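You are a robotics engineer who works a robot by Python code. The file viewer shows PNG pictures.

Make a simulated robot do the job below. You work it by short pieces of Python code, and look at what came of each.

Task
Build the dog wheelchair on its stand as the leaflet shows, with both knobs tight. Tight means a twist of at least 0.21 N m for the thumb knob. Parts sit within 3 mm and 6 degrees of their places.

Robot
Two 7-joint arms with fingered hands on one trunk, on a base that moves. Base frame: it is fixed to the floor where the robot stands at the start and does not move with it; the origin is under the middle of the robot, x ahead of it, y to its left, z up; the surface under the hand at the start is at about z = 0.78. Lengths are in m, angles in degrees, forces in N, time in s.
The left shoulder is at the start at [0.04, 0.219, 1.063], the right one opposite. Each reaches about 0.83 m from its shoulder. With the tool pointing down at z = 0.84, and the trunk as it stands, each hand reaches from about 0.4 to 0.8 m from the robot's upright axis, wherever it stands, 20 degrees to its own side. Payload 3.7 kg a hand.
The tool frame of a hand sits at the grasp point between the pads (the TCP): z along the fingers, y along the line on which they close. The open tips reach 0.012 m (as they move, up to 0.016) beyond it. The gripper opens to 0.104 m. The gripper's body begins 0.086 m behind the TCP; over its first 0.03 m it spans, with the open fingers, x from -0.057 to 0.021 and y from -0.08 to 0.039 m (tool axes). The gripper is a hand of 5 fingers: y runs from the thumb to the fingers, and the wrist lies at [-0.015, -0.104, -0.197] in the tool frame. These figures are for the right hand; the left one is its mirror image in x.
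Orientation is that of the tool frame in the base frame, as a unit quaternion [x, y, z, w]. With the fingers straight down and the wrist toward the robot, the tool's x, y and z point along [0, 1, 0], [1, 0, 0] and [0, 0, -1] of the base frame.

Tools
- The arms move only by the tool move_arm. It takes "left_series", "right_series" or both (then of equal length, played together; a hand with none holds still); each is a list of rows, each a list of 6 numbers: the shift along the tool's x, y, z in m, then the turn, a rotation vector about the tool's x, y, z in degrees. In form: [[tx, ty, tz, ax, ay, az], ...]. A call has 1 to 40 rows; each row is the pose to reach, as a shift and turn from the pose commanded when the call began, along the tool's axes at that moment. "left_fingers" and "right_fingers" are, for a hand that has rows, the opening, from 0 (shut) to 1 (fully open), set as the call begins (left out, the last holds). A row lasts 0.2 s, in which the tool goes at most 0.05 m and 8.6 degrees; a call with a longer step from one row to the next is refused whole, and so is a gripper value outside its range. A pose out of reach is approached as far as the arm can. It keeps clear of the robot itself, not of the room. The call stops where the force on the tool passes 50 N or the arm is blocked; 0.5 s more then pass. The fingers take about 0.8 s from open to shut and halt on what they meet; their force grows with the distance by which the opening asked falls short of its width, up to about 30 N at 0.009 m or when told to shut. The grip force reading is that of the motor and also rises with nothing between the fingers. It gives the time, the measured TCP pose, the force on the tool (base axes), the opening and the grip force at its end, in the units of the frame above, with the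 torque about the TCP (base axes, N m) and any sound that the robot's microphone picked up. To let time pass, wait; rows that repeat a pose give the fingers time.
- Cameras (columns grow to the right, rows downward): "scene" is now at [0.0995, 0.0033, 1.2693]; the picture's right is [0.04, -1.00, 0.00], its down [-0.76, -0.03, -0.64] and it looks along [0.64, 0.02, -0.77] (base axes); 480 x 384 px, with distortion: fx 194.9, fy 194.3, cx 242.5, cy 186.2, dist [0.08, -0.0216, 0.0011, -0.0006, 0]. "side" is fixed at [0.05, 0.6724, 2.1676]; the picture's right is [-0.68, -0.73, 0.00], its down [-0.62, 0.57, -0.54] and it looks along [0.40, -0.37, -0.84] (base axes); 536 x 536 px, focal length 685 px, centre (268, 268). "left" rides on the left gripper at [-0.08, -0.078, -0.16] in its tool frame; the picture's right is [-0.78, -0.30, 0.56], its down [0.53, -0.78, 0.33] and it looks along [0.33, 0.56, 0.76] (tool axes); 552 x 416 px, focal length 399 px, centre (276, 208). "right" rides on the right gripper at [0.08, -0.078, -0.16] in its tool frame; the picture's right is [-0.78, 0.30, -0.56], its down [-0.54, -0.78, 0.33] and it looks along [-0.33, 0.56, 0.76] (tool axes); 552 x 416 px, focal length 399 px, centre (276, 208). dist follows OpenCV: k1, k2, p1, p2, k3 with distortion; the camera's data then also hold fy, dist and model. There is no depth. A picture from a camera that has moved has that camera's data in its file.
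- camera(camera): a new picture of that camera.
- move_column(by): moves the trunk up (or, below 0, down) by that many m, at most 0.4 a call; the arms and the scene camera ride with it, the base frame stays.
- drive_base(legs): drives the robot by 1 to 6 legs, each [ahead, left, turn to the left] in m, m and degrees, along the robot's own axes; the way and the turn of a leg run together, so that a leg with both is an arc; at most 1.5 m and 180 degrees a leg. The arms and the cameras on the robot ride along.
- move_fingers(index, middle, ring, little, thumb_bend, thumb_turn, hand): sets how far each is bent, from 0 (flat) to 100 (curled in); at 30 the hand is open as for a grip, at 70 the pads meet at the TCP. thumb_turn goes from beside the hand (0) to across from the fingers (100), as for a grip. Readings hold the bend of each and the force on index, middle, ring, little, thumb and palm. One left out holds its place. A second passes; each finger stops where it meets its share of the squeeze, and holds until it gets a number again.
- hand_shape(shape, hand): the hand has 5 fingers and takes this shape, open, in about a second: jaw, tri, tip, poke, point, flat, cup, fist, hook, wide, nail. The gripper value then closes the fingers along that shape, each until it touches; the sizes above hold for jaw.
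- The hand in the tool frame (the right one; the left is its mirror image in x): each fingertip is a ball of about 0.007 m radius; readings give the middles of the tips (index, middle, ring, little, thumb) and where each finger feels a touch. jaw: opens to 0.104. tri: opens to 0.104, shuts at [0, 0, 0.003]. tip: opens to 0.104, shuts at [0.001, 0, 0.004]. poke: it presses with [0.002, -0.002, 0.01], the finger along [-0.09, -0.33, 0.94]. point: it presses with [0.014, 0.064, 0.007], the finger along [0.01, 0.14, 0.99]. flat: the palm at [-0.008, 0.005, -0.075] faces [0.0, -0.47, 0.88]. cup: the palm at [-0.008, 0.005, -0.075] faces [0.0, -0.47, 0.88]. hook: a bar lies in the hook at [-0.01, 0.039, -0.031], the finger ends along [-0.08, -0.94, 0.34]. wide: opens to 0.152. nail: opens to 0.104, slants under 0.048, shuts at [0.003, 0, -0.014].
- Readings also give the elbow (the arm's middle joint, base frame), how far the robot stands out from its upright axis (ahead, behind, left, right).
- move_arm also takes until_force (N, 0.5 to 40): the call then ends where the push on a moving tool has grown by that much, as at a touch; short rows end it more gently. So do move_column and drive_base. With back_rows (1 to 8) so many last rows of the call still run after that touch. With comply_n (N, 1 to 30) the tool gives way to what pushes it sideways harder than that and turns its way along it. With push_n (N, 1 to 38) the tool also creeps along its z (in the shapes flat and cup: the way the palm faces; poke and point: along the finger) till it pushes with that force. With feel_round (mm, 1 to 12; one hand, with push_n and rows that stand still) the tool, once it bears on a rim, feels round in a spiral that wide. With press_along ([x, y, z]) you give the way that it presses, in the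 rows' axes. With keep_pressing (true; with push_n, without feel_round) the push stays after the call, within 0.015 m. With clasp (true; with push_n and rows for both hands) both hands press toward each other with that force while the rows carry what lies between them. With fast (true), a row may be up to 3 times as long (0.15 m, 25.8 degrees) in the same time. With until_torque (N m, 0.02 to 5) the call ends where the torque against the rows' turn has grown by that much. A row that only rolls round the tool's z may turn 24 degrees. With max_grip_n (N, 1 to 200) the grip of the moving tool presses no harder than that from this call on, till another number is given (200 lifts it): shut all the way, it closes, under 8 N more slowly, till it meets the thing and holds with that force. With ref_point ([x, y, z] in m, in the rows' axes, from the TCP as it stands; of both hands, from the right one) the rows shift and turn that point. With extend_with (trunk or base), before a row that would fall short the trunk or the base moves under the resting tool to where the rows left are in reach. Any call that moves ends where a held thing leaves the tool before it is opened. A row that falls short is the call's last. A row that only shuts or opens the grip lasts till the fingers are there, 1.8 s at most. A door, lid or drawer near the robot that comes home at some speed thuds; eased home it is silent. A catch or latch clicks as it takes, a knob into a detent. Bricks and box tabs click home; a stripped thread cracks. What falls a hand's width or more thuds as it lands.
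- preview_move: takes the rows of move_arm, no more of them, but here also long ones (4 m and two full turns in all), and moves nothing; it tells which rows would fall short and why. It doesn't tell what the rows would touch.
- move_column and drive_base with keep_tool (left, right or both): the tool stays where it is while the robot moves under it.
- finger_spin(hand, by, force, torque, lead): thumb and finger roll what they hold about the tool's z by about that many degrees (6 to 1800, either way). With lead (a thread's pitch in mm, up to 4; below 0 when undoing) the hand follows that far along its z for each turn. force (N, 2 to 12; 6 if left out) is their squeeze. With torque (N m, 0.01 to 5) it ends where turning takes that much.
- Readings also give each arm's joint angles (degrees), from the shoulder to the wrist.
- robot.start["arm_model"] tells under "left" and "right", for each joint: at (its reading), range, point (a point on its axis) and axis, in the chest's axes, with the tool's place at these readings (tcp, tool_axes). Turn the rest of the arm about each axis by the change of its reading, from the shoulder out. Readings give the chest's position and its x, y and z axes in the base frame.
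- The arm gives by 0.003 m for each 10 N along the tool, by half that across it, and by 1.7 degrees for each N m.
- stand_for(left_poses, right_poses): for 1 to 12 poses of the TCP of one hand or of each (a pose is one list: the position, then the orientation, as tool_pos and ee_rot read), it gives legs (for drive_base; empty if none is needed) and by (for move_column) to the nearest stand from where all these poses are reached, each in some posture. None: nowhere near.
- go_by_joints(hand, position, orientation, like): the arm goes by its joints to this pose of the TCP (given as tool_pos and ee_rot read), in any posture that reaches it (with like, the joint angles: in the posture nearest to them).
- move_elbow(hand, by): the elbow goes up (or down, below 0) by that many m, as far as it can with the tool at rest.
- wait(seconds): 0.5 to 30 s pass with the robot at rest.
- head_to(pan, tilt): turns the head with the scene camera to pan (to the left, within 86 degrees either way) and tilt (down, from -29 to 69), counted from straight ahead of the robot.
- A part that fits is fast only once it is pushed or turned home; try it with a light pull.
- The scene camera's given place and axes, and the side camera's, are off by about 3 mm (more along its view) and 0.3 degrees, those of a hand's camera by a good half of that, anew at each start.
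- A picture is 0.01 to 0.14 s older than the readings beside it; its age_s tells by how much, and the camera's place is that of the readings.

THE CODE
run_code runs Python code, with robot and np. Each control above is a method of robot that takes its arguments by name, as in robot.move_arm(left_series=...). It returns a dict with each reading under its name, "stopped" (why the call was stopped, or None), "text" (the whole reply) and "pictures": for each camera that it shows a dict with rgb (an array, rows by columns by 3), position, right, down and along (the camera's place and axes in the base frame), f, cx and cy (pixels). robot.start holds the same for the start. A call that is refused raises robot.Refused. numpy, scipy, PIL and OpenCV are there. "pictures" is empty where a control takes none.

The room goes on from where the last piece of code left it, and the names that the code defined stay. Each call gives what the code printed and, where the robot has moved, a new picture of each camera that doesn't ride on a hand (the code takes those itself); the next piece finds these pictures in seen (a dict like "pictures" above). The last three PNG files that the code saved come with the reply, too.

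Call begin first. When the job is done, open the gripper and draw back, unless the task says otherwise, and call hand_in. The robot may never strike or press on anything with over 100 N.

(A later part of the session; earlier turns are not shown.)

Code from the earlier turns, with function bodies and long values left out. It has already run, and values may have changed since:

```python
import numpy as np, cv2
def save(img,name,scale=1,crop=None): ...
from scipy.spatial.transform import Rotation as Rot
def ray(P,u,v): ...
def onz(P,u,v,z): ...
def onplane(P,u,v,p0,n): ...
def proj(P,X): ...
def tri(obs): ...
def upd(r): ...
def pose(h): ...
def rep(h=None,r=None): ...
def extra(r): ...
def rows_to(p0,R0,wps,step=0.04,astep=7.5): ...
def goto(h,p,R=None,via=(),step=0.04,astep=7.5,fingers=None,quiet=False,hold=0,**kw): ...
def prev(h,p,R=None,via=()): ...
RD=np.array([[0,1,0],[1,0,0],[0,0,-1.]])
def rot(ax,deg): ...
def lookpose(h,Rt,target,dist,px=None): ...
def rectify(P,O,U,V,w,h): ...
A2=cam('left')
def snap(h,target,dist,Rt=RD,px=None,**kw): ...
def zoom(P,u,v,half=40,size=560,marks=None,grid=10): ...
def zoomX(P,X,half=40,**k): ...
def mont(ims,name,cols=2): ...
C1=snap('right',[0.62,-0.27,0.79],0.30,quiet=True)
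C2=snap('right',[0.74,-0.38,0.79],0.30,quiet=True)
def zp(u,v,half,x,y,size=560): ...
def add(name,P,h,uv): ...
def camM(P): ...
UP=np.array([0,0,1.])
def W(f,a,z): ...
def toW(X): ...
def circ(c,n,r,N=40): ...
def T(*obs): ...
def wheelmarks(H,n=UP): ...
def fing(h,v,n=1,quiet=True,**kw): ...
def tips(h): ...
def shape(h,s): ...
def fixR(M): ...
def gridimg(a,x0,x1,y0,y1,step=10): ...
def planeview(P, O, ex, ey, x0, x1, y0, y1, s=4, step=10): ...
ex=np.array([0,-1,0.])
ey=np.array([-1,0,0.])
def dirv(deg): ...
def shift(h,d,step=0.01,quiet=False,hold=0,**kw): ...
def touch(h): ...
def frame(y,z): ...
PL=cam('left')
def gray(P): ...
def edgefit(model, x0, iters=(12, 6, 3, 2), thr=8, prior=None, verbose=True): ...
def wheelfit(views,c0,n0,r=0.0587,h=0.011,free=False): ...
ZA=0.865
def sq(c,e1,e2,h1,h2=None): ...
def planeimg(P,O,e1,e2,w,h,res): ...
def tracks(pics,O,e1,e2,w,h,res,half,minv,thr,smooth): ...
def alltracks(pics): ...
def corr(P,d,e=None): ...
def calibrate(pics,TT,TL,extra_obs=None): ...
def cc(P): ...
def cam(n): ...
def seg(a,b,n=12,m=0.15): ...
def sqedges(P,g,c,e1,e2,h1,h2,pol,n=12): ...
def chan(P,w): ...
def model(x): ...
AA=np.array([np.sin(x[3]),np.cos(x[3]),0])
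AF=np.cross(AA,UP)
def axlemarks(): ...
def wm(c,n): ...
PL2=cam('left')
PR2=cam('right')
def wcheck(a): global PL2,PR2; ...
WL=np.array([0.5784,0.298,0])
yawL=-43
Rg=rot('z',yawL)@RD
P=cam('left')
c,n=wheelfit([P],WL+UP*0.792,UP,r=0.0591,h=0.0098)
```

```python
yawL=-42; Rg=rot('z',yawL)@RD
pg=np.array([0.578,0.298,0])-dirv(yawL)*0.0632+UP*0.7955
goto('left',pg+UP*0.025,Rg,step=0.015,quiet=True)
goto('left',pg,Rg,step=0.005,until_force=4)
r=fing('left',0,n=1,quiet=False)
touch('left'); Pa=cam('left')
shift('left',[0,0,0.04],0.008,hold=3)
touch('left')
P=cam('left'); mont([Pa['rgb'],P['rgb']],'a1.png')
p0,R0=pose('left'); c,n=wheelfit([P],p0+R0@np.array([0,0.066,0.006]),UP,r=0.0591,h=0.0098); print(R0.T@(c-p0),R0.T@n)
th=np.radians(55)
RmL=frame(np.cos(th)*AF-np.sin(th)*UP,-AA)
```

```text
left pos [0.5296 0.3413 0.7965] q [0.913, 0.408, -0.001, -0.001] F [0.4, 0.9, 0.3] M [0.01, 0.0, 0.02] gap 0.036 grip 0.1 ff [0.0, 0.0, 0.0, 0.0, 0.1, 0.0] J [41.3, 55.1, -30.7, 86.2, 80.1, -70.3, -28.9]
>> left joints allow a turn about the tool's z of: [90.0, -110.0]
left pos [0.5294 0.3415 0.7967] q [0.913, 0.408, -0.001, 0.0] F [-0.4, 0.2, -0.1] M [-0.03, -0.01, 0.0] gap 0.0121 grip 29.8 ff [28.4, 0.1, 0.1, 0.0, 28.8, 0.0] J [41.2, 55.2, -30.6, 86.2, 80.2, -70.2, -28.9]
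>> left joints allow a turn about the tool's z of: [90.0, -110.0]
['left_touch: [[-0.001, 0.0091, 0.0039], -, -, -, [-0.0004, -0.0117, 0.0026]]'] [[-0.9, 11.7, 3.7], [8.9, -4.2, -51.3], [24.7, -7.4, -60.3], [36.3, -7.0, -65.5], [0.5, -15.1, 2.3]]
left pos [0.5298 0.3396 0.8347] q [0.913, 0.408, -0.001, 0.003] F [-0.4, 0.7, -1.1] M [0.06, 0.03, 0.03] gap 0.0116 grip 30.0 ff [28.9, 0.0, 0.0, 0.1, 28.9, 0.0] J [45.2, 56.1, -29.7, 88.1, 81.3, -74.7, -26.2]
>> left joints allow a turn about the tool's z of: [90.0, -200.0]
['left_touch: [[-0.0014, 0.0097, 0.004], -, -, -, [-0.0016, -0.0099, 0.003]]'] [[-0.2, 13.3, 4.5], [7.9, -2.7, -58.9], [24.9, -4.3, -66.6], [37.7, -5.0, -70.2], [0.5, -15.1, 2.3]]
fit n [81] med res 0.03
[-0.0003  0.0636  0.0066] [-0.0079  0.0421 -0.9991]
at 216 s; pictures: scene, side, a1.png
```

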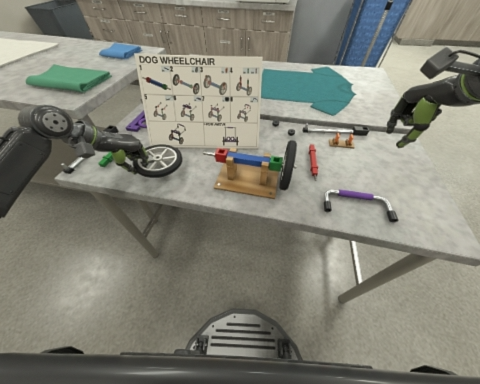

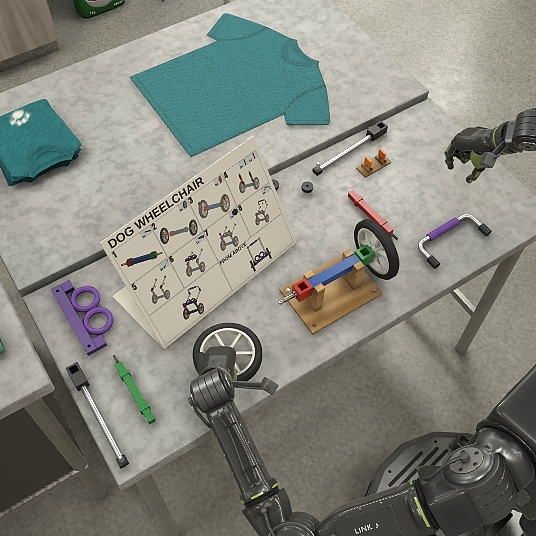

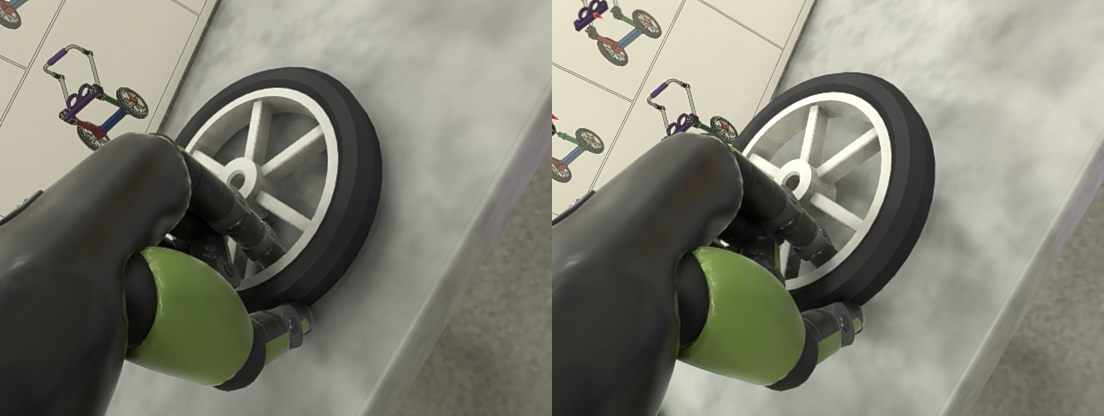

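```python
WT=np.array([0,0.0636,0.004])
shift('left',[0,0,0.12],0.02,quiet=True)
pm=W(0,0.215,0.94)-RmL@WT
prev('left',pm,RmL)
goto('left',pm,RmL,step=0.02,astep=4.5)
goto('left',W(0,0.19,0.872)-RmL@WT,RmL,step=0.01)
Rr=rot('z',25)@rot('x',20)@RD
p=lookpose('right',Rr,W(0,0.165,0.87),0.36,px=(152,200)); print(p)
goto('right',p,Rr,step=0.03,via=[([0.5,-0.15,1.04],Rr)])
p0,R0=pose('left')
c,n=wcheck(0.19)
save(PR2,'a2.png',2); mont([zoomX(PL2,c,100,marks=wm(c,n)),zoomX(PR2,W(0,0.15,ZA),100,marks=wm(c,n)+axlemarks())],'a1.png')
```

```text
every row is in reach
left fingertips at the last pose, as now bent (base frame): [[0.563, 0.218, 0.98], [0.558, 0.282, 0.99], [0.545, 0.292, 0.981], [0.536, 0.298, 0.975], [0.551, 0.222, 1.005]]
left pos [0.5563 0.2217 0.9907] q [-0.273, -0.653, 0.69, -0.151] F [0.7, 0.6, -1.4] M [0.03, 0.05, -0.03] gap 0.0113 grip 30.2 ff [28.7, 0.0, 0.0, 0.0, 27.5, 0.0] J [56.4, 42.5, -23.4, 69.9, 105.4, -90.2, 78.7]
>> left joints allow a turn about the tool's z of: [130.0, -40.0]
left pos [0.5518 0.1991 0.9265] q [-0.27, -0.654, 0.689, -0.154] F [-0.1, 0.0, -1.0] M [0.03, 0.09, 0.04] gap 0.0113 grip 29.9 ff [27.4, 0.1, 0.0, 0.0, 26.6, 0.1] J [47.3, 41.1, -23.4, 73.8, 103.4, -83.6, 75.5]
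>> left joints allow a turn about the tool's z of: [120.0, -50.0]
[0.5466 0.0336 1.0023]
right pos [0.5449 0.0339 0.9999] q [0.528, 0.832, 0.094, -0.142] F [0.3, 0.7, 0.1] M [-0.05, 0.04, 0.0] gap 0.0364 grip 0.0 ff [0.0, 0.0, 0.0, 0.0, 0.0, 0.0] J [91.1, 22.5, -70.5, 85.8, 79.5, -69.5, 44.7]
>> right joints allow a turn about the tool's z of: [110.0, -90.0]
fit n [74, 121] med res 0.14
[-0.0056  0.1885  0.8702] [ 0.906  -1.2828]
at 229 s; pictures: scene, side, a2.png, a1.png
```

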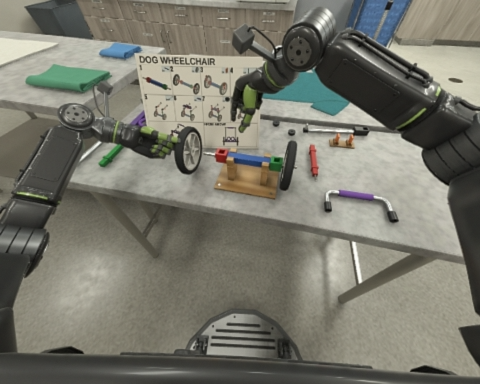

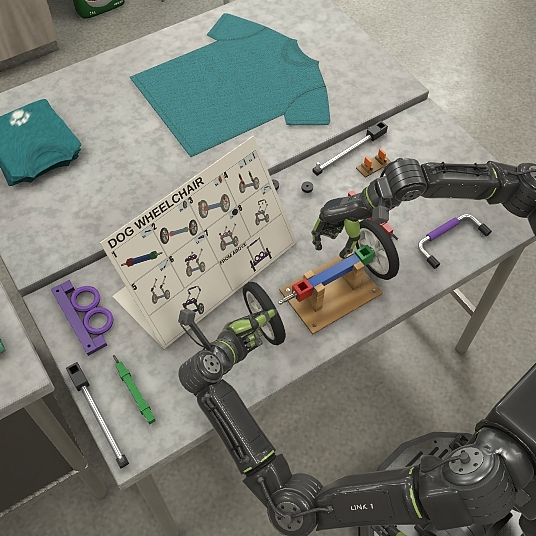

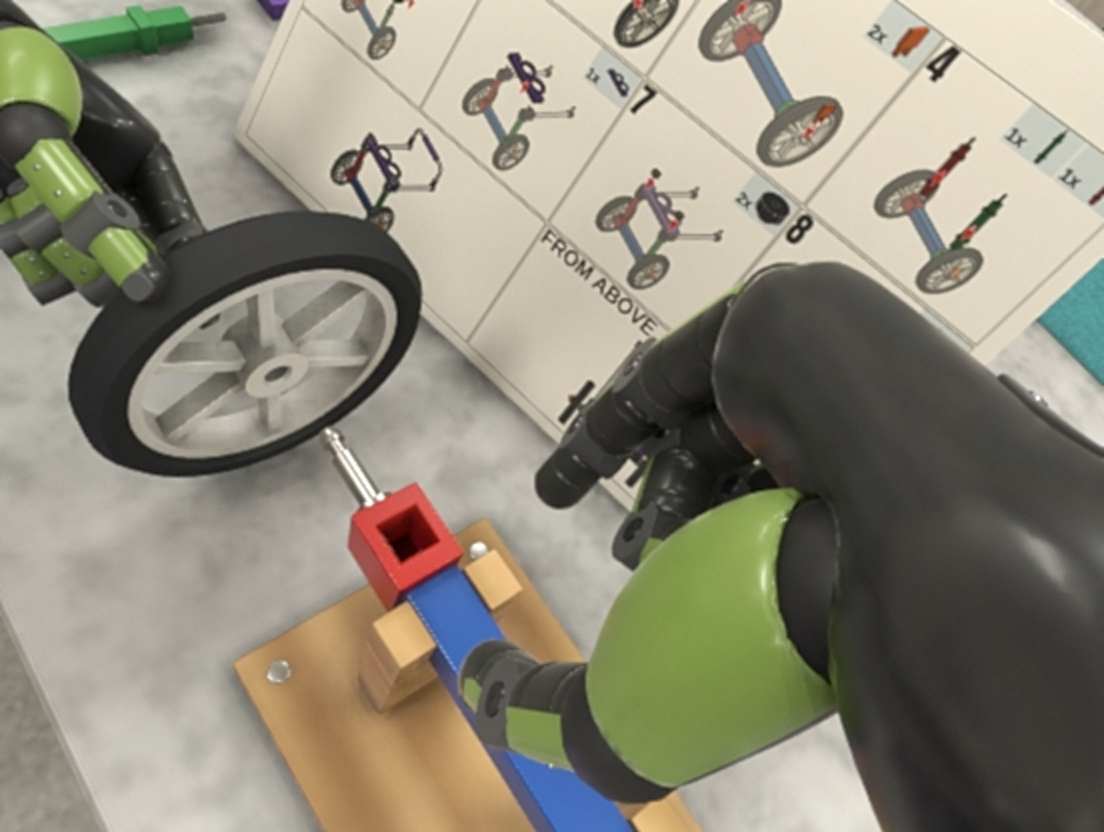

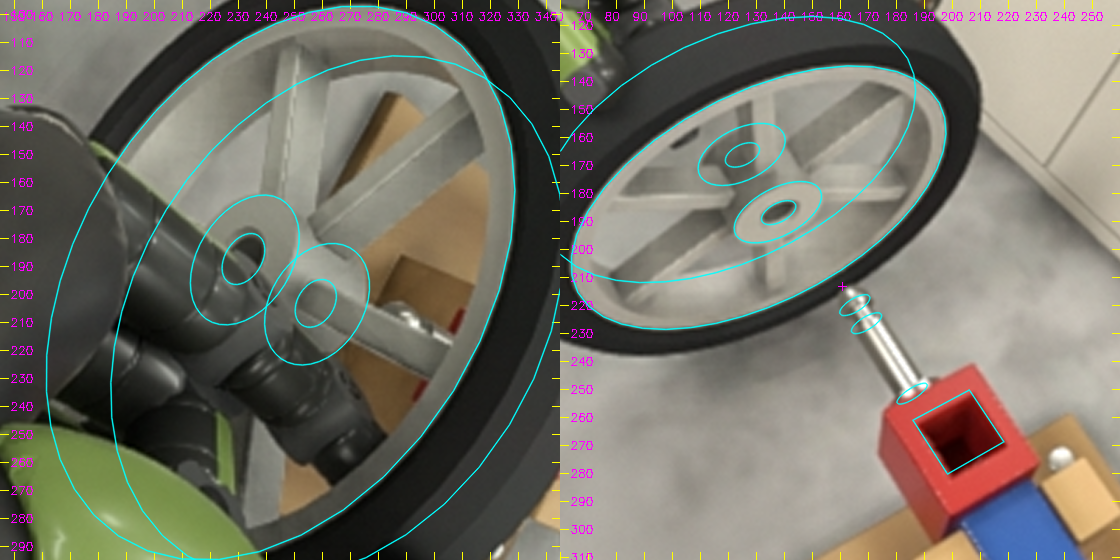

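```python
def rot_between(a,b):
    v=np.cross(a,b); s=np.linalg.norm(v); 
    return np.eye(3) if s<1e-9 else Rot.from_rotvec(v/s*np.arctan2(s,a@b)).as_matrix()
def carry(h,c,ct,dR,**kw):
    p0,R0=pose(h); return goto(h,np.array(ct)+dR@(p0-c),dR@R0,**kw)
carry('left',c,W(0,0.1645,ZA-0.0003),rot_between(n,AA),step=0.008)
c,n=wcheck(0.1645)
d=toW(c)-[0,0.1645,ZA-0.0005]; print(d)
if np.hypot(d[0],d[2])<0.003:
    shift('left',-AF*d[0]-UP*d[2]-AA*0.001,0.004,quiet=True)
    shift('left',-AA*0.022,0.002,until_force=4)
    c,n=wcheck(0.1415)
mont([zoomX(PL2,c,100),zoomX(PR2,W(0,0.13,ZA),80)],'a1.png')
```

```text
left pos [0.5525 0.1728 0.9192] q [-0.268, -0.664, 0.681, -0.155] F [-0.3, 0.1, -2.0] M [0.01, 0.06, -0.02] gap 0.0123 grip 29.5 ff [28.2, 0.0, 0.0, 0.0, 26.9, 0.0] J [46.8, 39.9, -25.3, 78.0, 100.6, -80.0, 79.7]
>> left joints allow a turn about the tool's z of: [130.0, -60.0]
fit n [74, 118] med res 0.22
[0.0014 0.1637 0.8627] [0.3159 0.092 ]
[ 0.0014 -0.0008 -0.0018]
left pos [0.5474 0.1507 0.9212] q [-0.267, -0.664, 0.681, -0.157] F [0.7, 0.9, -1.5] M [0.03, 0.01, 0.0] gap 0.0124 grip 30.3 ff [29.3, 0.0, 0.0, 0.0, 28.0, 0.0] J [46.0, 39.2, -25.9, 81.9, 99.3, -78.1, 83.0]
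>> left joints allow a turn about the tool's z of: [140.0, -70.0]
fit n [76, 116] med res 0.24
[0.0006 0.1445 0.8641] [-1.1747  1.4465]
at 233 s; pictures: scene, side, a1.png
```

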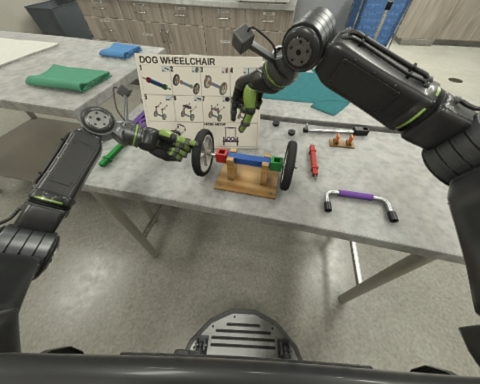

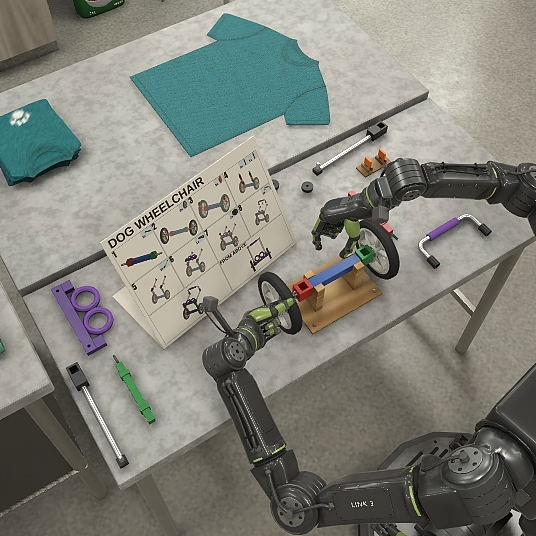

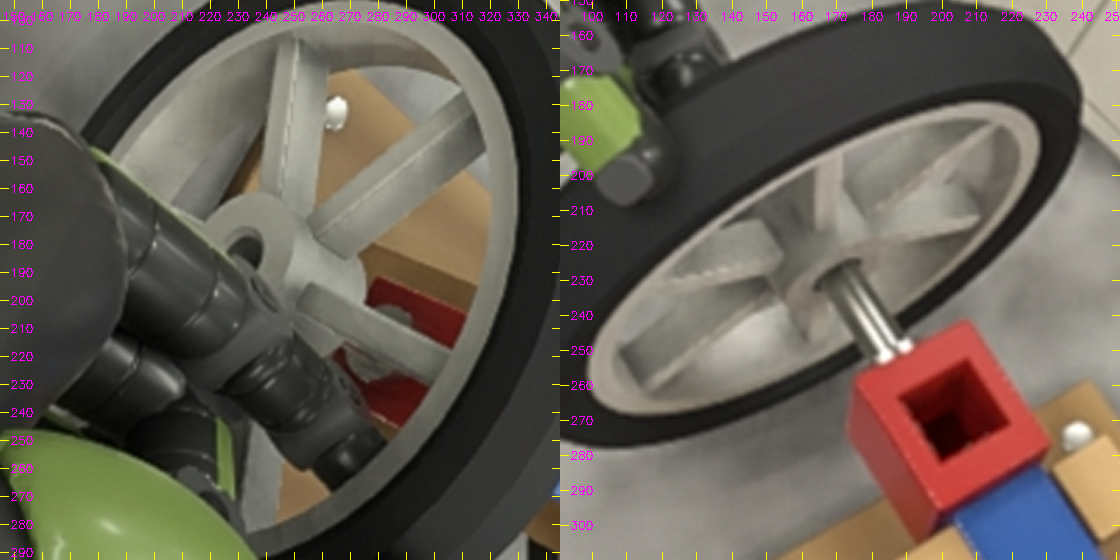

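```python
shift('left',AA*0.003,0.0015,quiet=True)
c,n=wcheck(0.1445)
shift('left',-AF*0.0008+UP*0.0007,0.002,quiet=True)
shift('left',-AA*0.010,0.001,until_force=3)
c,n=wcheck(0.136)
```

```text
fit n [77, 111] med res 0.26
[0.0009 0.1443 0.8656] [-0.7353  0.3977]
left pos [0.545  0.144  0.9209] q [-0.266, -0.664, 0.681, -0.156] F [1.4, 0.1, -1.7] M [0.06, -0.03, 0.06] gap 0.0119 grip 29.4 ff [27.5, 0.0, 0.0, 0.0, 25.2, 0.1] J [45.7, 38.9, -26.2, 83.1, 98.7, -77.4, 84.1]
>> left joints allow a turn about the tool's z of: [140.0, -70.0]
fit n [76, 120] med res 0.25
[-0.0002  0.1355  0.8645] [-0.0442  1.092 ]
at 237 s; pictures: scene, side
```

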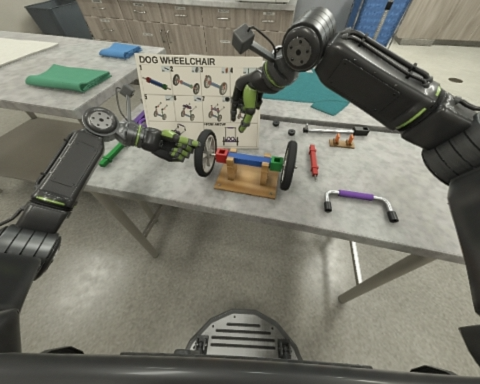

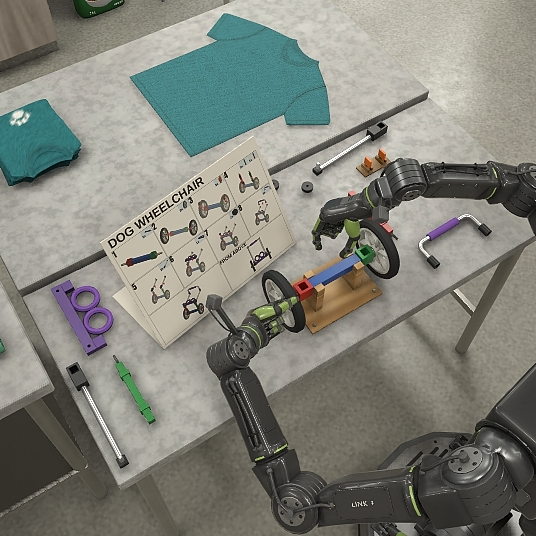

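```python
shift('left',-AA*0.016,0.001,until_force=3)
c,n=wcheck(0.1205)
shift('left',-AA*0.0015,0.0005,hold=2)
c,n=wcheck(0.1205)
mont([zoomX(PL2,c,100),zoomX(PR2,W(0,0.12,ZA),80)],'a1.png')
```

```text
left pos [0.5415 0.1285 0.9226] q [-0.268, -0.664, 0.68, -0.157] F [1.1, 0.5, -2.4] M [0.06, -0.03, 0.03] gap 0.0118 grip 30.2 ff [27.6, 0.2, 0.1, 0.0, 25.2, 0.1] J [45.5, 38.1, -26.9, 85.4, 97.3, -76.1, 86.6]
>> left joints allow a turn about the tool's z of: [140.0, -70.0]
fit n [75, 96] med res 0.29
[0.0013 0.1201 0.8653] [-0.5822  1.8485]
left pos [0.5419 0.1259 0.9223] q [-0.268, -0.664, 0.68, -0.157] F [1.2, 0.0, -1.3] M [0.04, 0.0, 0.02] gap 0.0118 grip 29.7 ff [27.5, 0.0, 0.0, 0.0, 25.1, 0.0] J [45.5, 38.0, -27.0, 85.5, 97.3, -76.0, 86.6]
>> left joints allow a turn about the tool's z of: [140.0, -70.0]
fit n [78, 105] med res 0.29
[0.0007 0.1177 0.8659] [-0.7082  1.1715]
at 242 s; pictures: scene, side, a1.png
```

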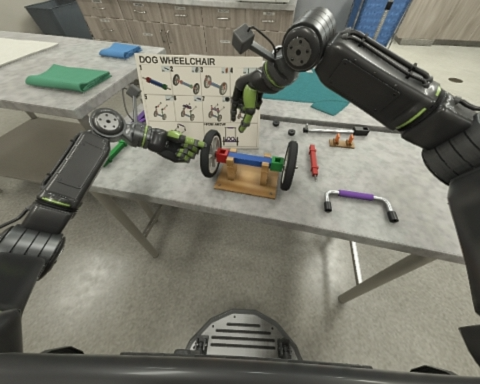

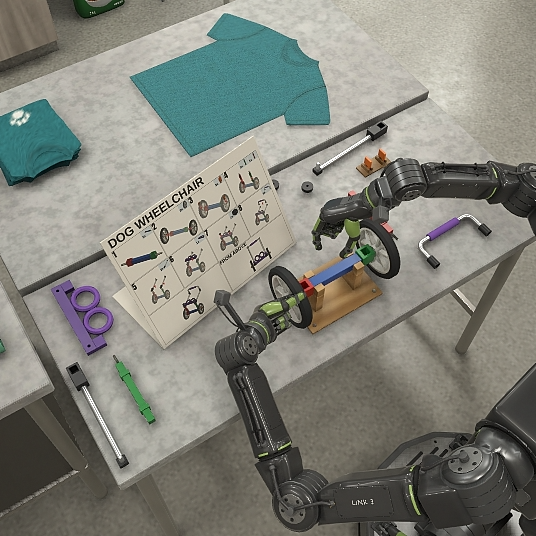

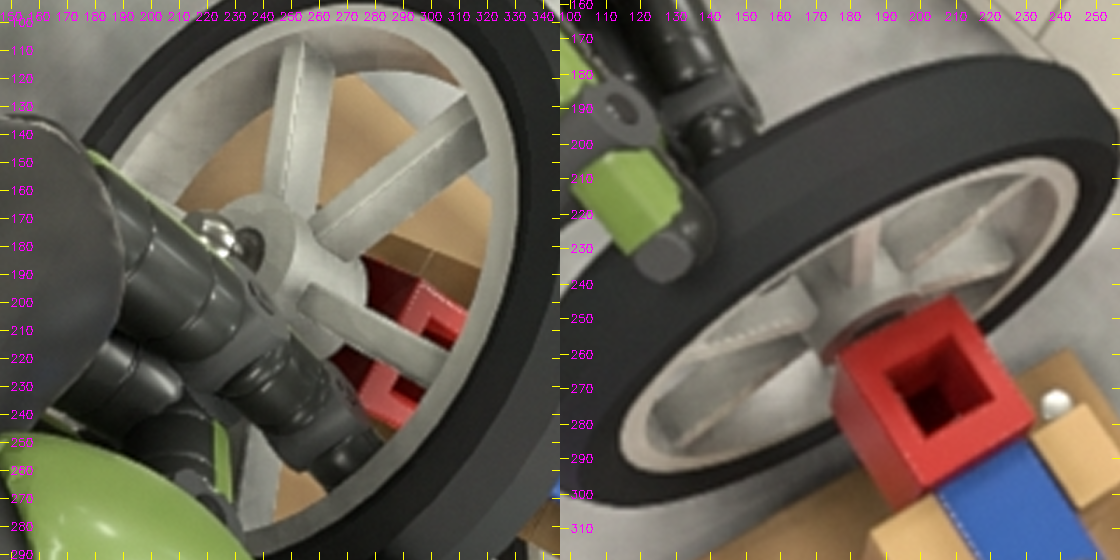

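```python
shift('left',AA*0.001,0.001,quiet=True)
fing('left',0.35,n=3,quiet=False)
shift('left',AA*0.045,0.005,until_force=3)
shift('left',AA*0.03+UP*0.03,0.02,quiet=True)
c,n=wcheck(0.119)
def sockfit(P,s,z=0.8829):
    g=chan(P,(1,0,0) if s>0 else (0,1,0))
    x=edgefit(lambda x: sqedges(P,g,W(x[0],x[1],z),AF,AA,0.0089,0.0089,1),[0,s*0.085],iters=(6,3,2),thr=5,verbose=False); return x
print(sockfit(PR2,1))
save(PR2,'a2.png',2); save(PL2,'a3.png',2); mont([zoomX(PL2,W(0,0.135,ZA),40,marks=axlemarks()[:5]),zoomX(PR2,W(0,0.07,ZA),80,marks=axlemarks())],'a1.png')
```

```text
left pos [0.5403 0.127  0.9228] q [-0.268, -0.664, 0.68, -0.157] F [-0.2, 0.8, -0.3] M [0.0, 0.01, -0.03] gap 0.0394 grip 0.0 ff [0.0, 0.0, 0.0, 0.0, 0.0, 0.0] J [45.4, 38.0, -26.9, 85.4, 97.4, -76.0, 86.4]
>> left joints allow a turn about the tool's z of: [140.0, -70.0]
left pos [0.548  0.1723 0.922 ] q [-0.268, -0.664, 0.68, -0.157] F [0.2, 0.2, 0.0] M [-0.02, -0.01, -0.01] gap 0.0394 grip 0.1 ff [0.0, 0.1, 0.1, 0.1, 0.0, 0.1] J [46.2, 40.3, -24.6, 79.4, 100.5, -80.1, 80.5]
>> left joints allow a turn about the tool's z of: [130.0, -60.0]
fit n [91, 106] med res 0.24
[-0.0002  0.117   0.8641] [-1.1374  0.435 ]
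[-0.0002  0.0806]
at 248 s; pictures: scene, side, a2.png, a3.png, a1.png
```

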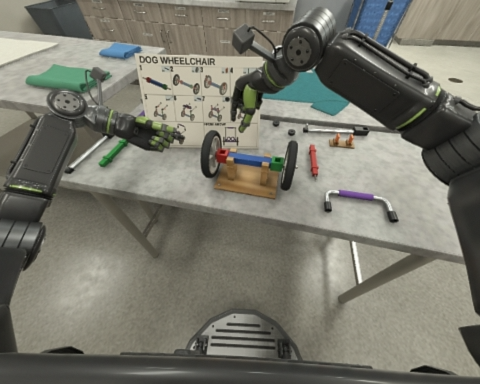

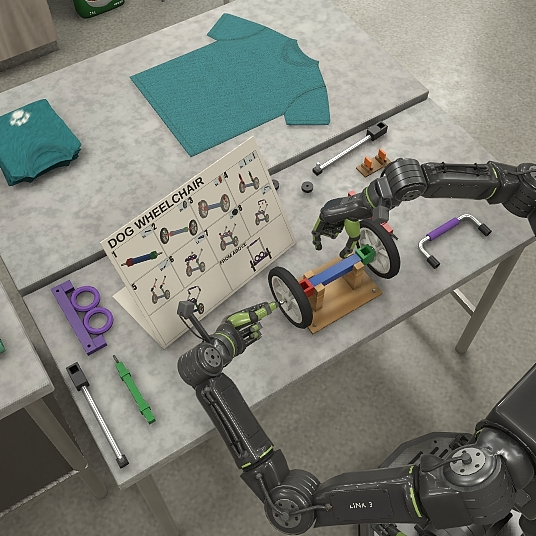

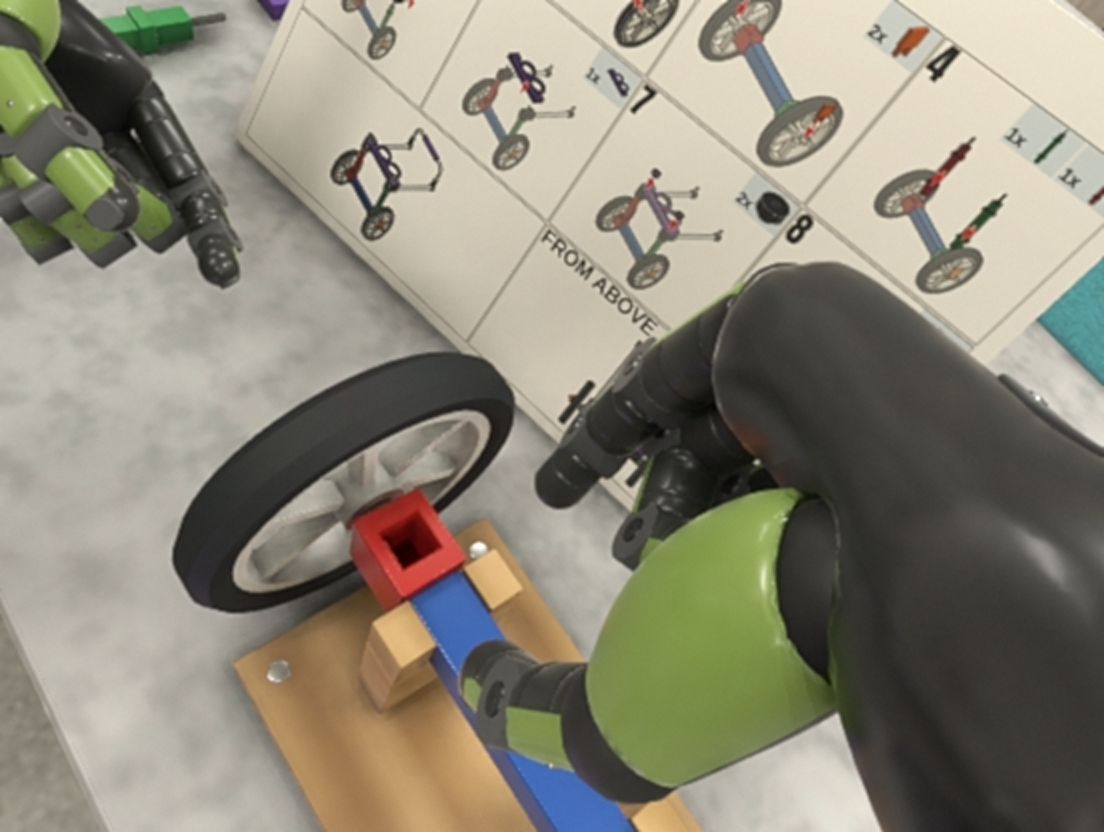

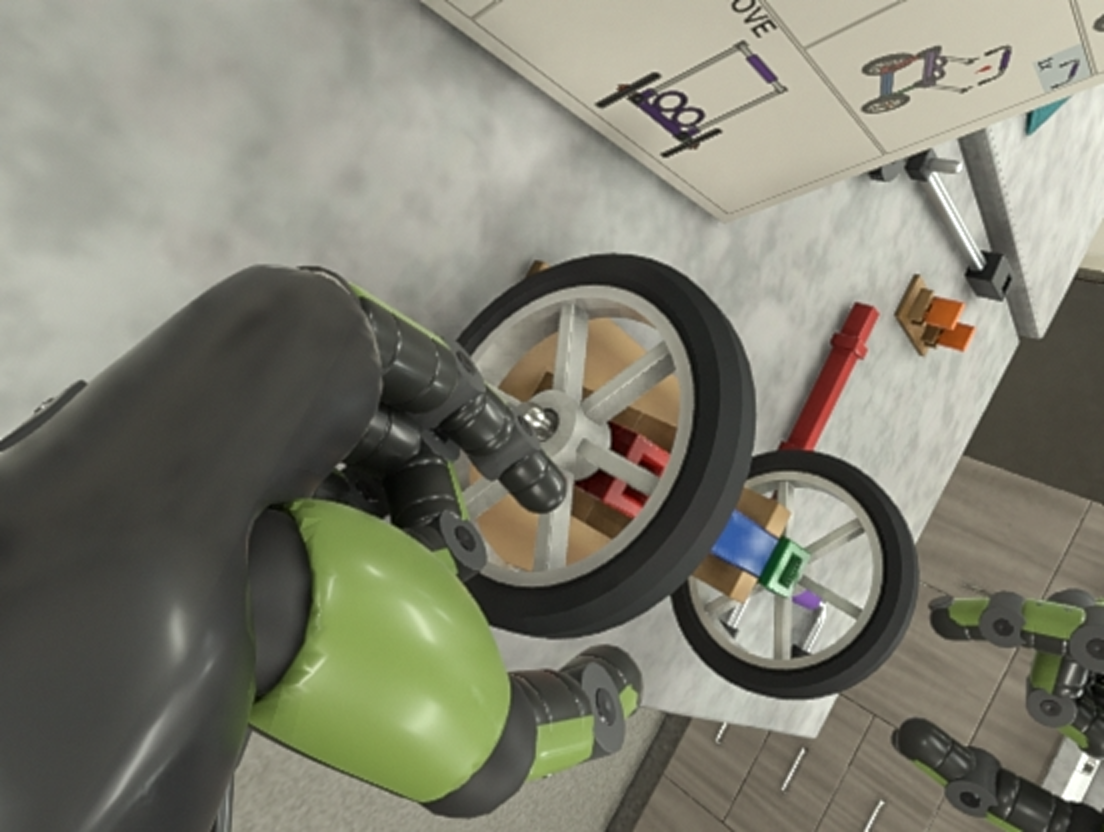

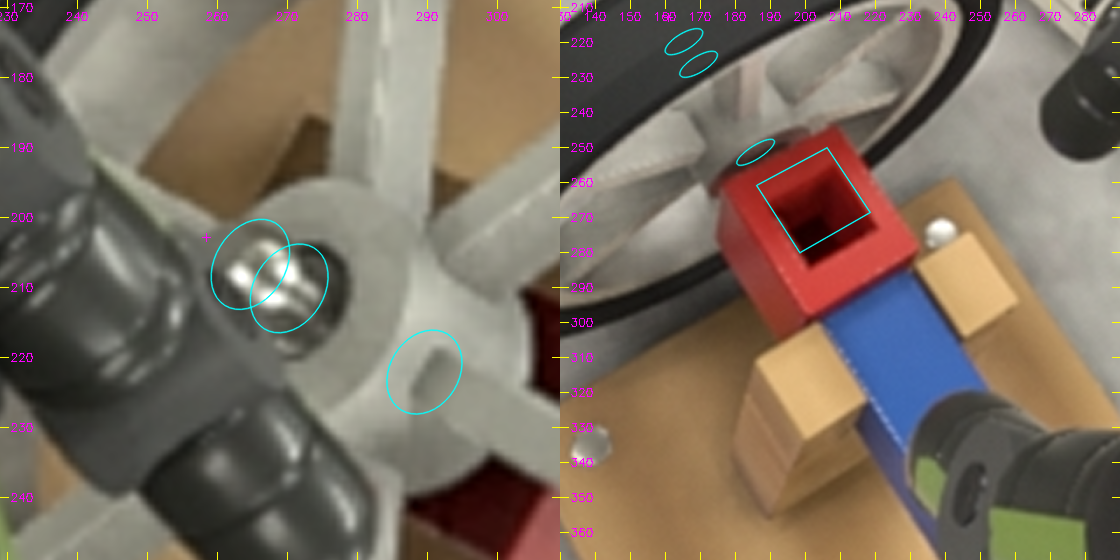

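```python
goto('left',[0.5,0.36,1.03],RD,via=[(pose('left')[0]+AA*0.04+UP*0.05,None)],quiet=True)
goto('right',[0.55,-0.25,1.03],RD,step=0.03,quiet=True)
Rc=rot('z',0)@rot('x',35)@RD
F1=snap('right',[0.75,-0.335,0.81],0.235,Rt=Rc,px=(170,190),step=0.03)
F2=snap('right',[0.75,-0.335,0.81],0.235,Rt=rot('z',-20)@RD,px=(170,190),step=0.03)
save(F1,'a1.png',2); save(F2,'a2.png',2)
```

```text
right pos [ 0.6858 -0.3829  0.845 ] q [0.681, 0.684, 0.183, -0.185] F [0.3, 0.8, -0.3] M [-0.01, 0.01, 0.03] gap 0.0364 grip 0.1 ff [0.0, 0.0, 0.0, 0.1, 0.0, 0.1] J [83.4, 27.4, -57.3, 1.1, 104.1, -65.3, -28.6]
>> right hand out of reach, approached as far as the arm can: row 10 (row 10: joint 4 at its end (1 is at the shoulder); short by 0.017 m and 2.0 degrees) | right joints allow a turn about the tool's z of: [0.0, 0.0]
right pos [ 0.6954 -0.3723  0.8529] q [0.819, 0.573, 0.0, 0.003] F [-0.6, -0.9, -0.2] M [-0.01, 0.0, 0.01] gap 0.0364 grip 0.0 ff [0.0, 0.0, 0.0, 0.0, 0.1, 0.0] J [86.5, 38.5, -86.5, 52.4, 63.8, -59.3, 40.4]
>> right joints allow a turn about the tool's z of: [50.0, -40.0]
at 259 s; pictures: scene, side, a1.png, a2.png
```

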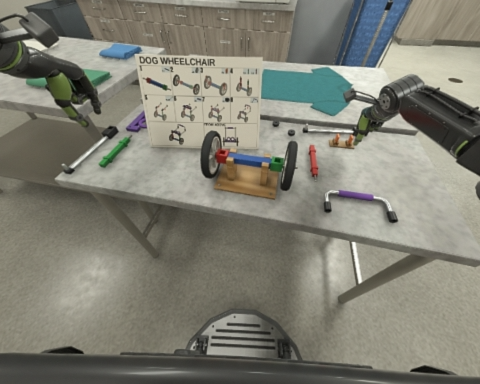

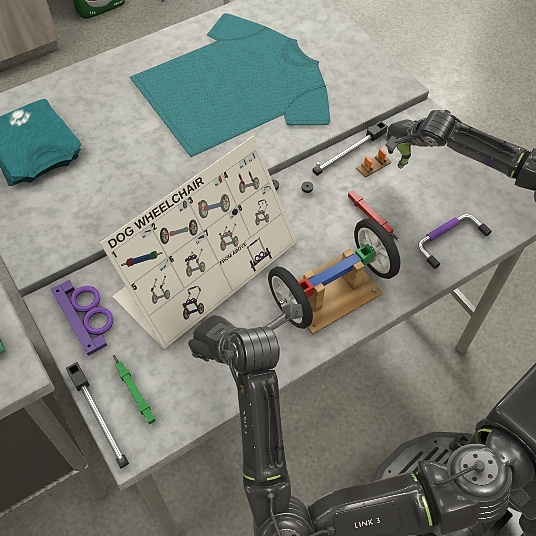

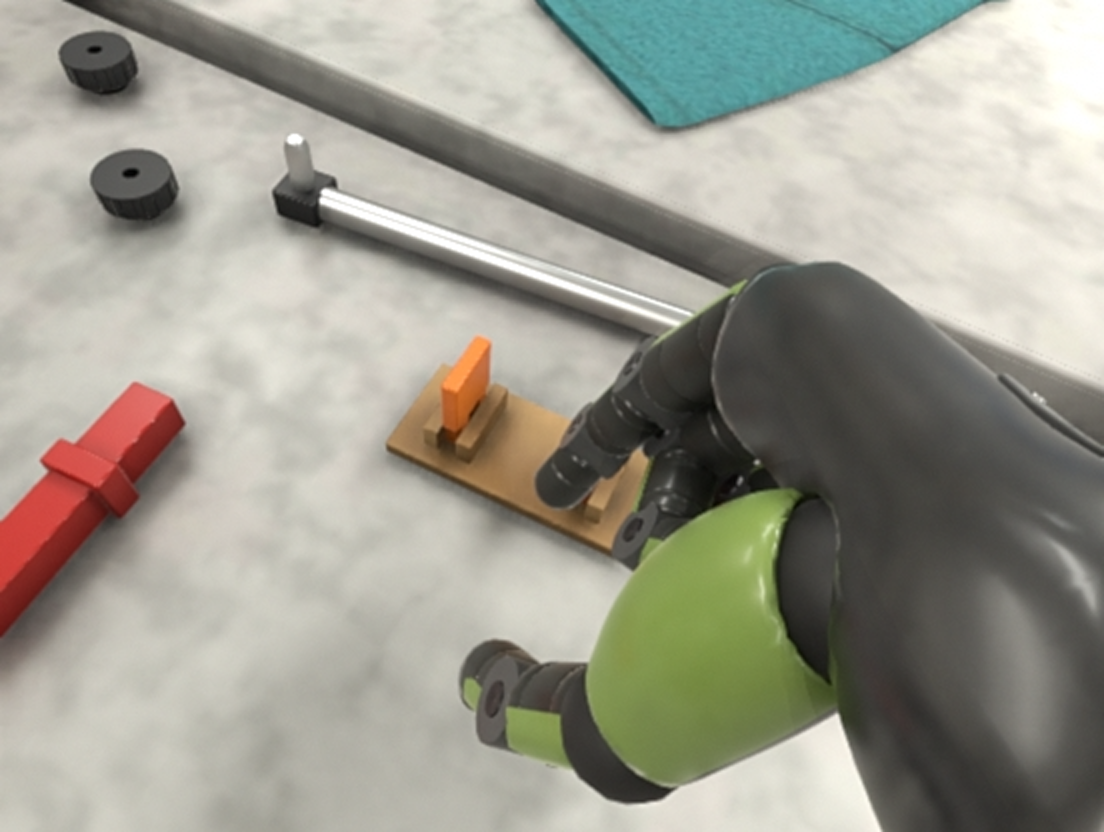

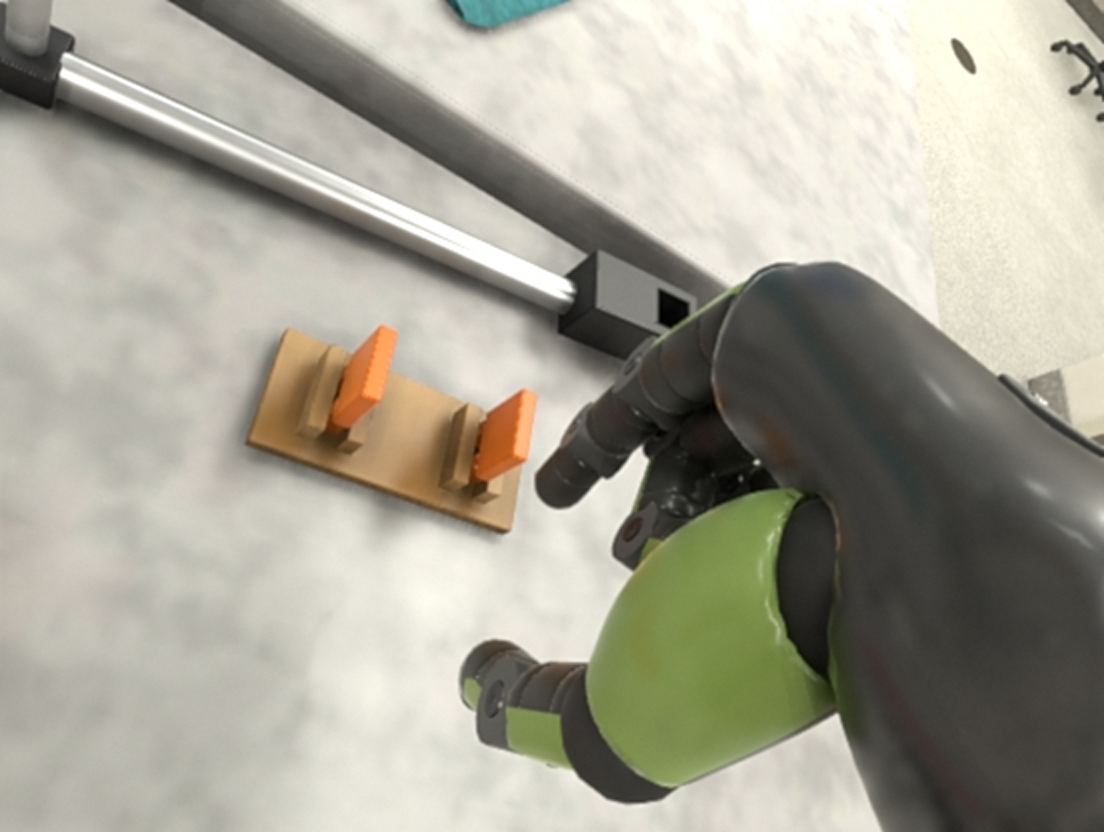

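```python
goto('right',[0.6,-0.33,0.97],RD,via=[(pose('right')[0]+UP*0.06-np.array([0.02,0,0]),None)],quiet=True)
mont([zoom(F1,232,198,35),zoom(F2,178,190,35),zoom(C2,115,112,35),zoom(F2,250,220,35)],'a1.png')
mont([zoom(PL,285,65,40),zoom(C2,170,162,35),zoom(A2 ,1,1,35) if False else zoom(C1,298,105,35),zoom(C1,335,140,35)],'a2.png')
```

```text
at 260 s; pictures: scene, side, a1.png, a2.png
```

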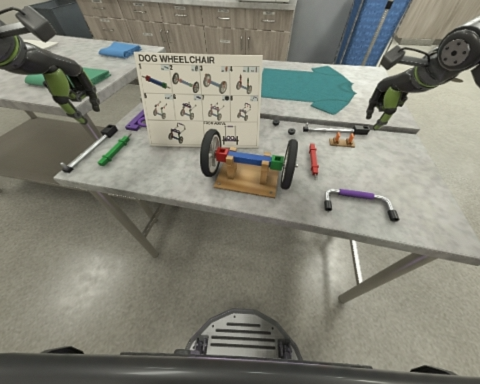

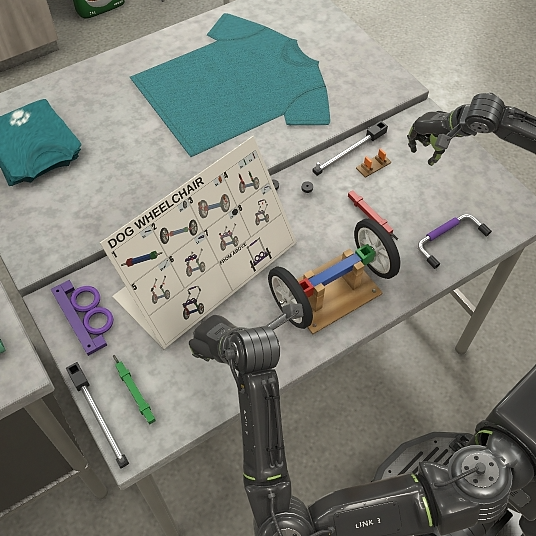

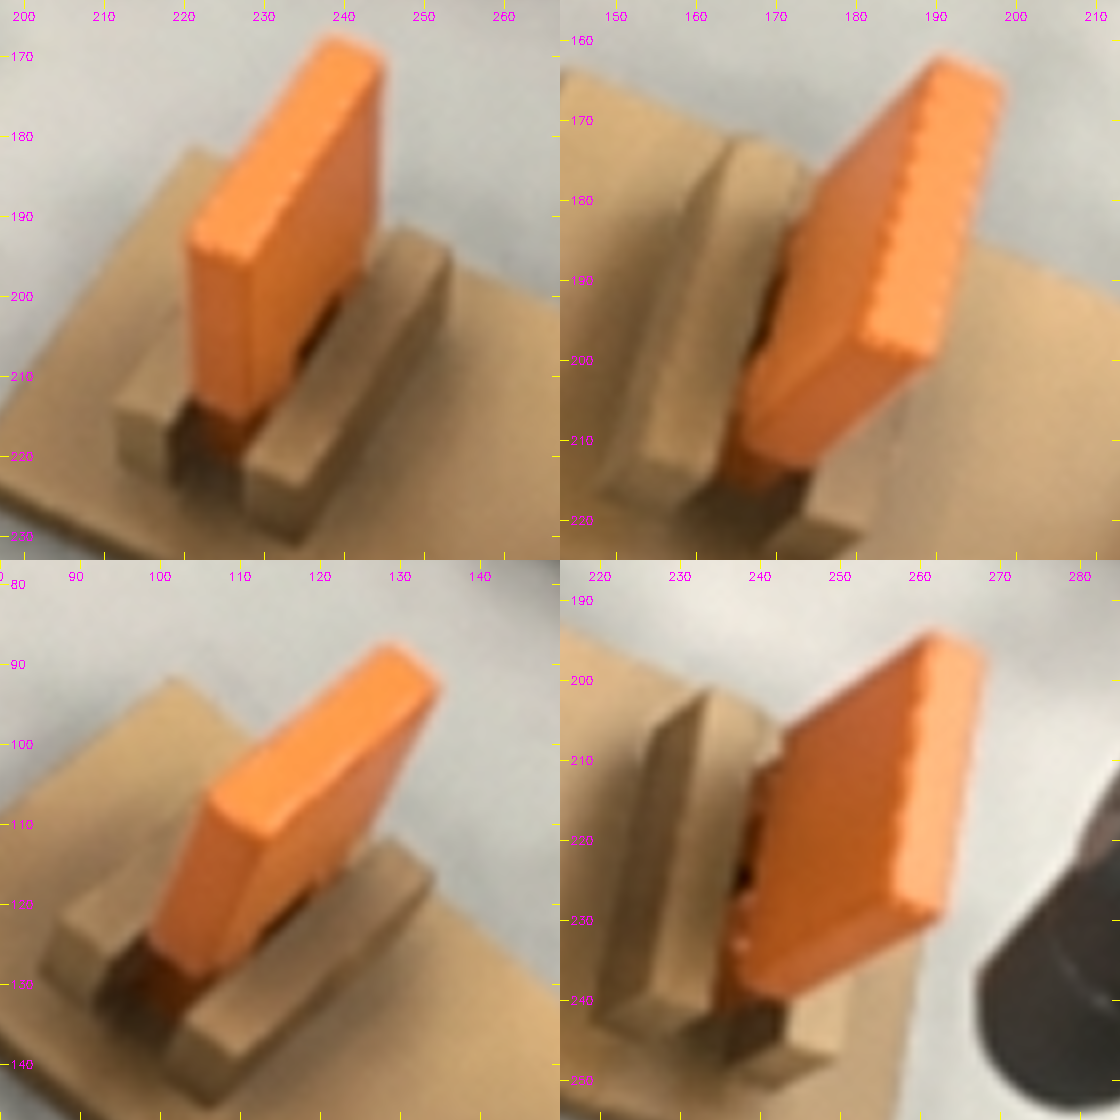

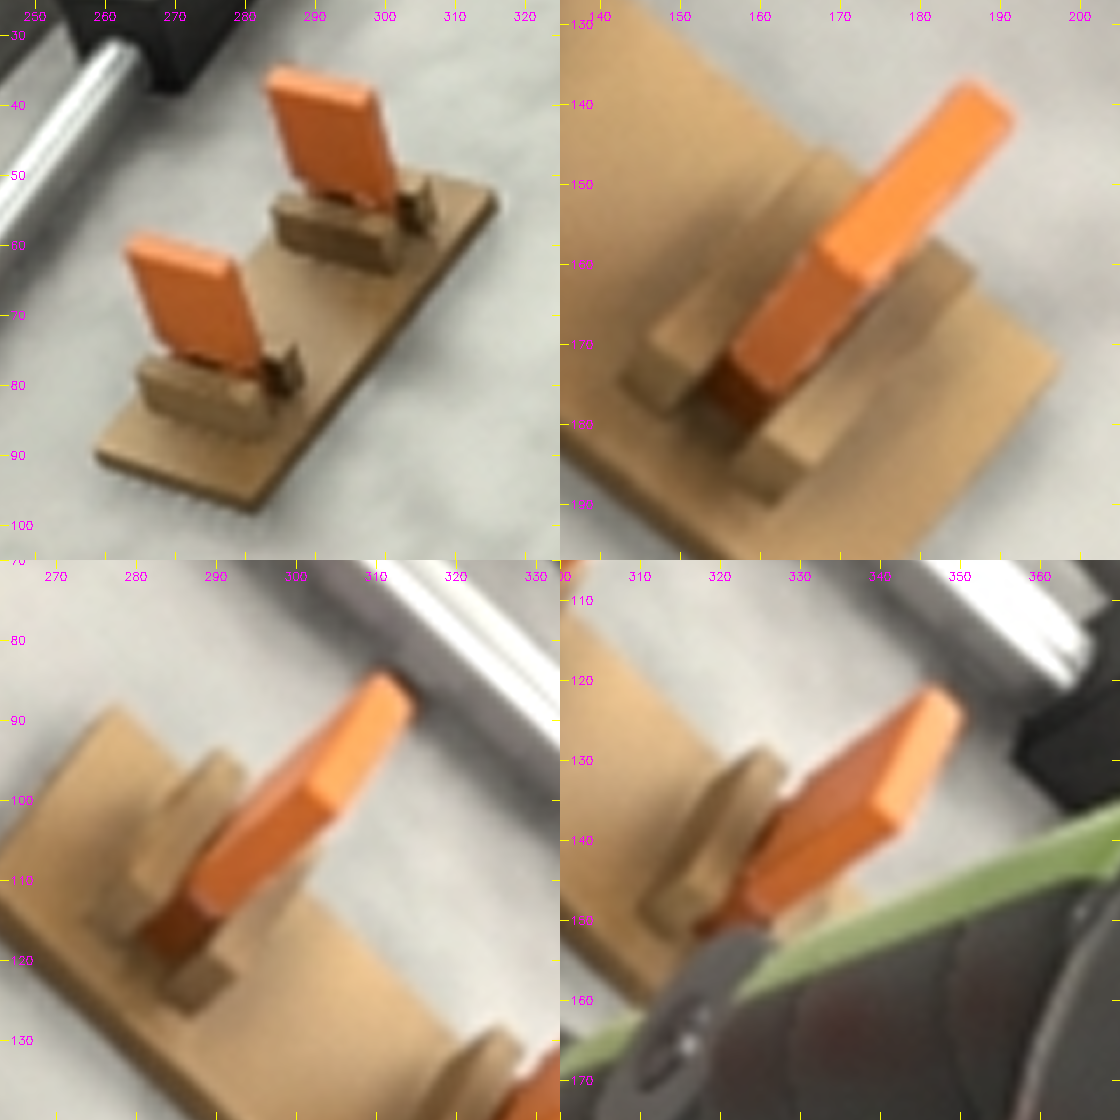

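```python
c2,c1,pl=cc(C2),cc(C1),cc(PL)
K={}
for nm,obs in dict(
 aFL=[(F1,232,198,35,329,32),(F2,178,190,35,938,52),(c2,115,112,35,390,640),(c1,298,105,35,381,670),(pl,285,65,40,122,248)],
 aFR=[(F1,232,198,35,388,58),(F2,178,190,35,1008,83),(c2,115,112,35,445,688),(c1,298,105,35,418,706)],
 aNL=[(F1,232,198,35,186,240),(F2,178,190,35,858,333),(c2,115,112,35,205,795),(c1,298,105,35,300,785),(pl,285,65,40,226,277)],
 aNR=[(F1,232,198,35,249,266),(F2,178,190,35,937,362),(c2,115,112,35,268,840),(c1,298,105,35,339,819)],
 aNRb=[(F1,232,198,35,248,422),(F2,178,190,35,808,470),(c2,115,112,35,204,980)],
 aNRfoot=[(F1,232,198,35,240,466),(c2,115,112,35,185,1030)],
 bFL=[(F2,250,220,35,930,625),(c2,170,162,35,966,76),(c1,335,140,35,932,683),(pl,285,65,40,263,80)],
 bFR=[(F2,250,220,35,989,652),(c2,170,162,35,1018,122),(c1,335,140,35,967,716)],
 bNL=[(F2,250,220,35,887,893),(c2,170,162,35,815,247),(c1,335,140,35,870,795),(pl,285,65,40,368,108)],
 bNR=[(F2,250,220,35,946,918),(c2,170,162,35,865,292),(c1,335,140,35,903,828)],
 ).items():
    K[nm],e=T(*obs); print(nm,K[nm],e.round(1))
for s in 'ab':
    c=np.mean([K[s+k] for k in ('FL','FR','NL','NR')],0); d=K[s+'FL']+K[s+'FR']-K[s+'NL']-K[s+'NR']
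    print(s,c,np.linalg.norm(d)/2,np.degrees(np.arctan2(d[1],d[0])),np.linalg.norm(K[s+'FL']+K[s+'NL']-K[s+'FR']-K[s+'NR'])/2); K[s]=c
```

```text
aFL [ 0.7655 -0.3395  0.8215] [0.8 1.  0.5 0.4 0.3]
aFR [ 0.7649 -0.3449  0.8213] [0.8 1.  0.5 0.3]
aNL [ 0.7424 -0.3364  0.8208] [0.5 1.6 0.1 0.7 1. ]
aNR [ 0.7426 -0.3418  0.8202] [0.9 1.2 0.1 0.2]
aNRb [ 0.7425 -0.3417  0.7977] [0.9 1.  0.2]
aNRfoot [ 0.7336 -0.3438  0.8041] [0.1 0.1]
bFL [ 0.7589 -0.3868  0.8218] [1.1 0.8 0.4 0.6]
bFR [ 0.759  -0.3927  0.8208] [0.8 1.  0.2]
bNL [ 0.7359 -0.3837  0.8213] [1.6 0.6 0.8 1.5]
bNR [ 0.7361 -0.3892  0.8206] [1.  1.2 0.4]
a [ 0.7538 -0.3406  0.821 ] 0.022920792298167698 -7.773803495806853 0.005482222089684437
b [ 0.7475 -0.3881  0.8211] 0.023229901554498604 -8.194173335976206 0.005753104235844855
at 260 s; pictures: none, as the robot has not moved
```

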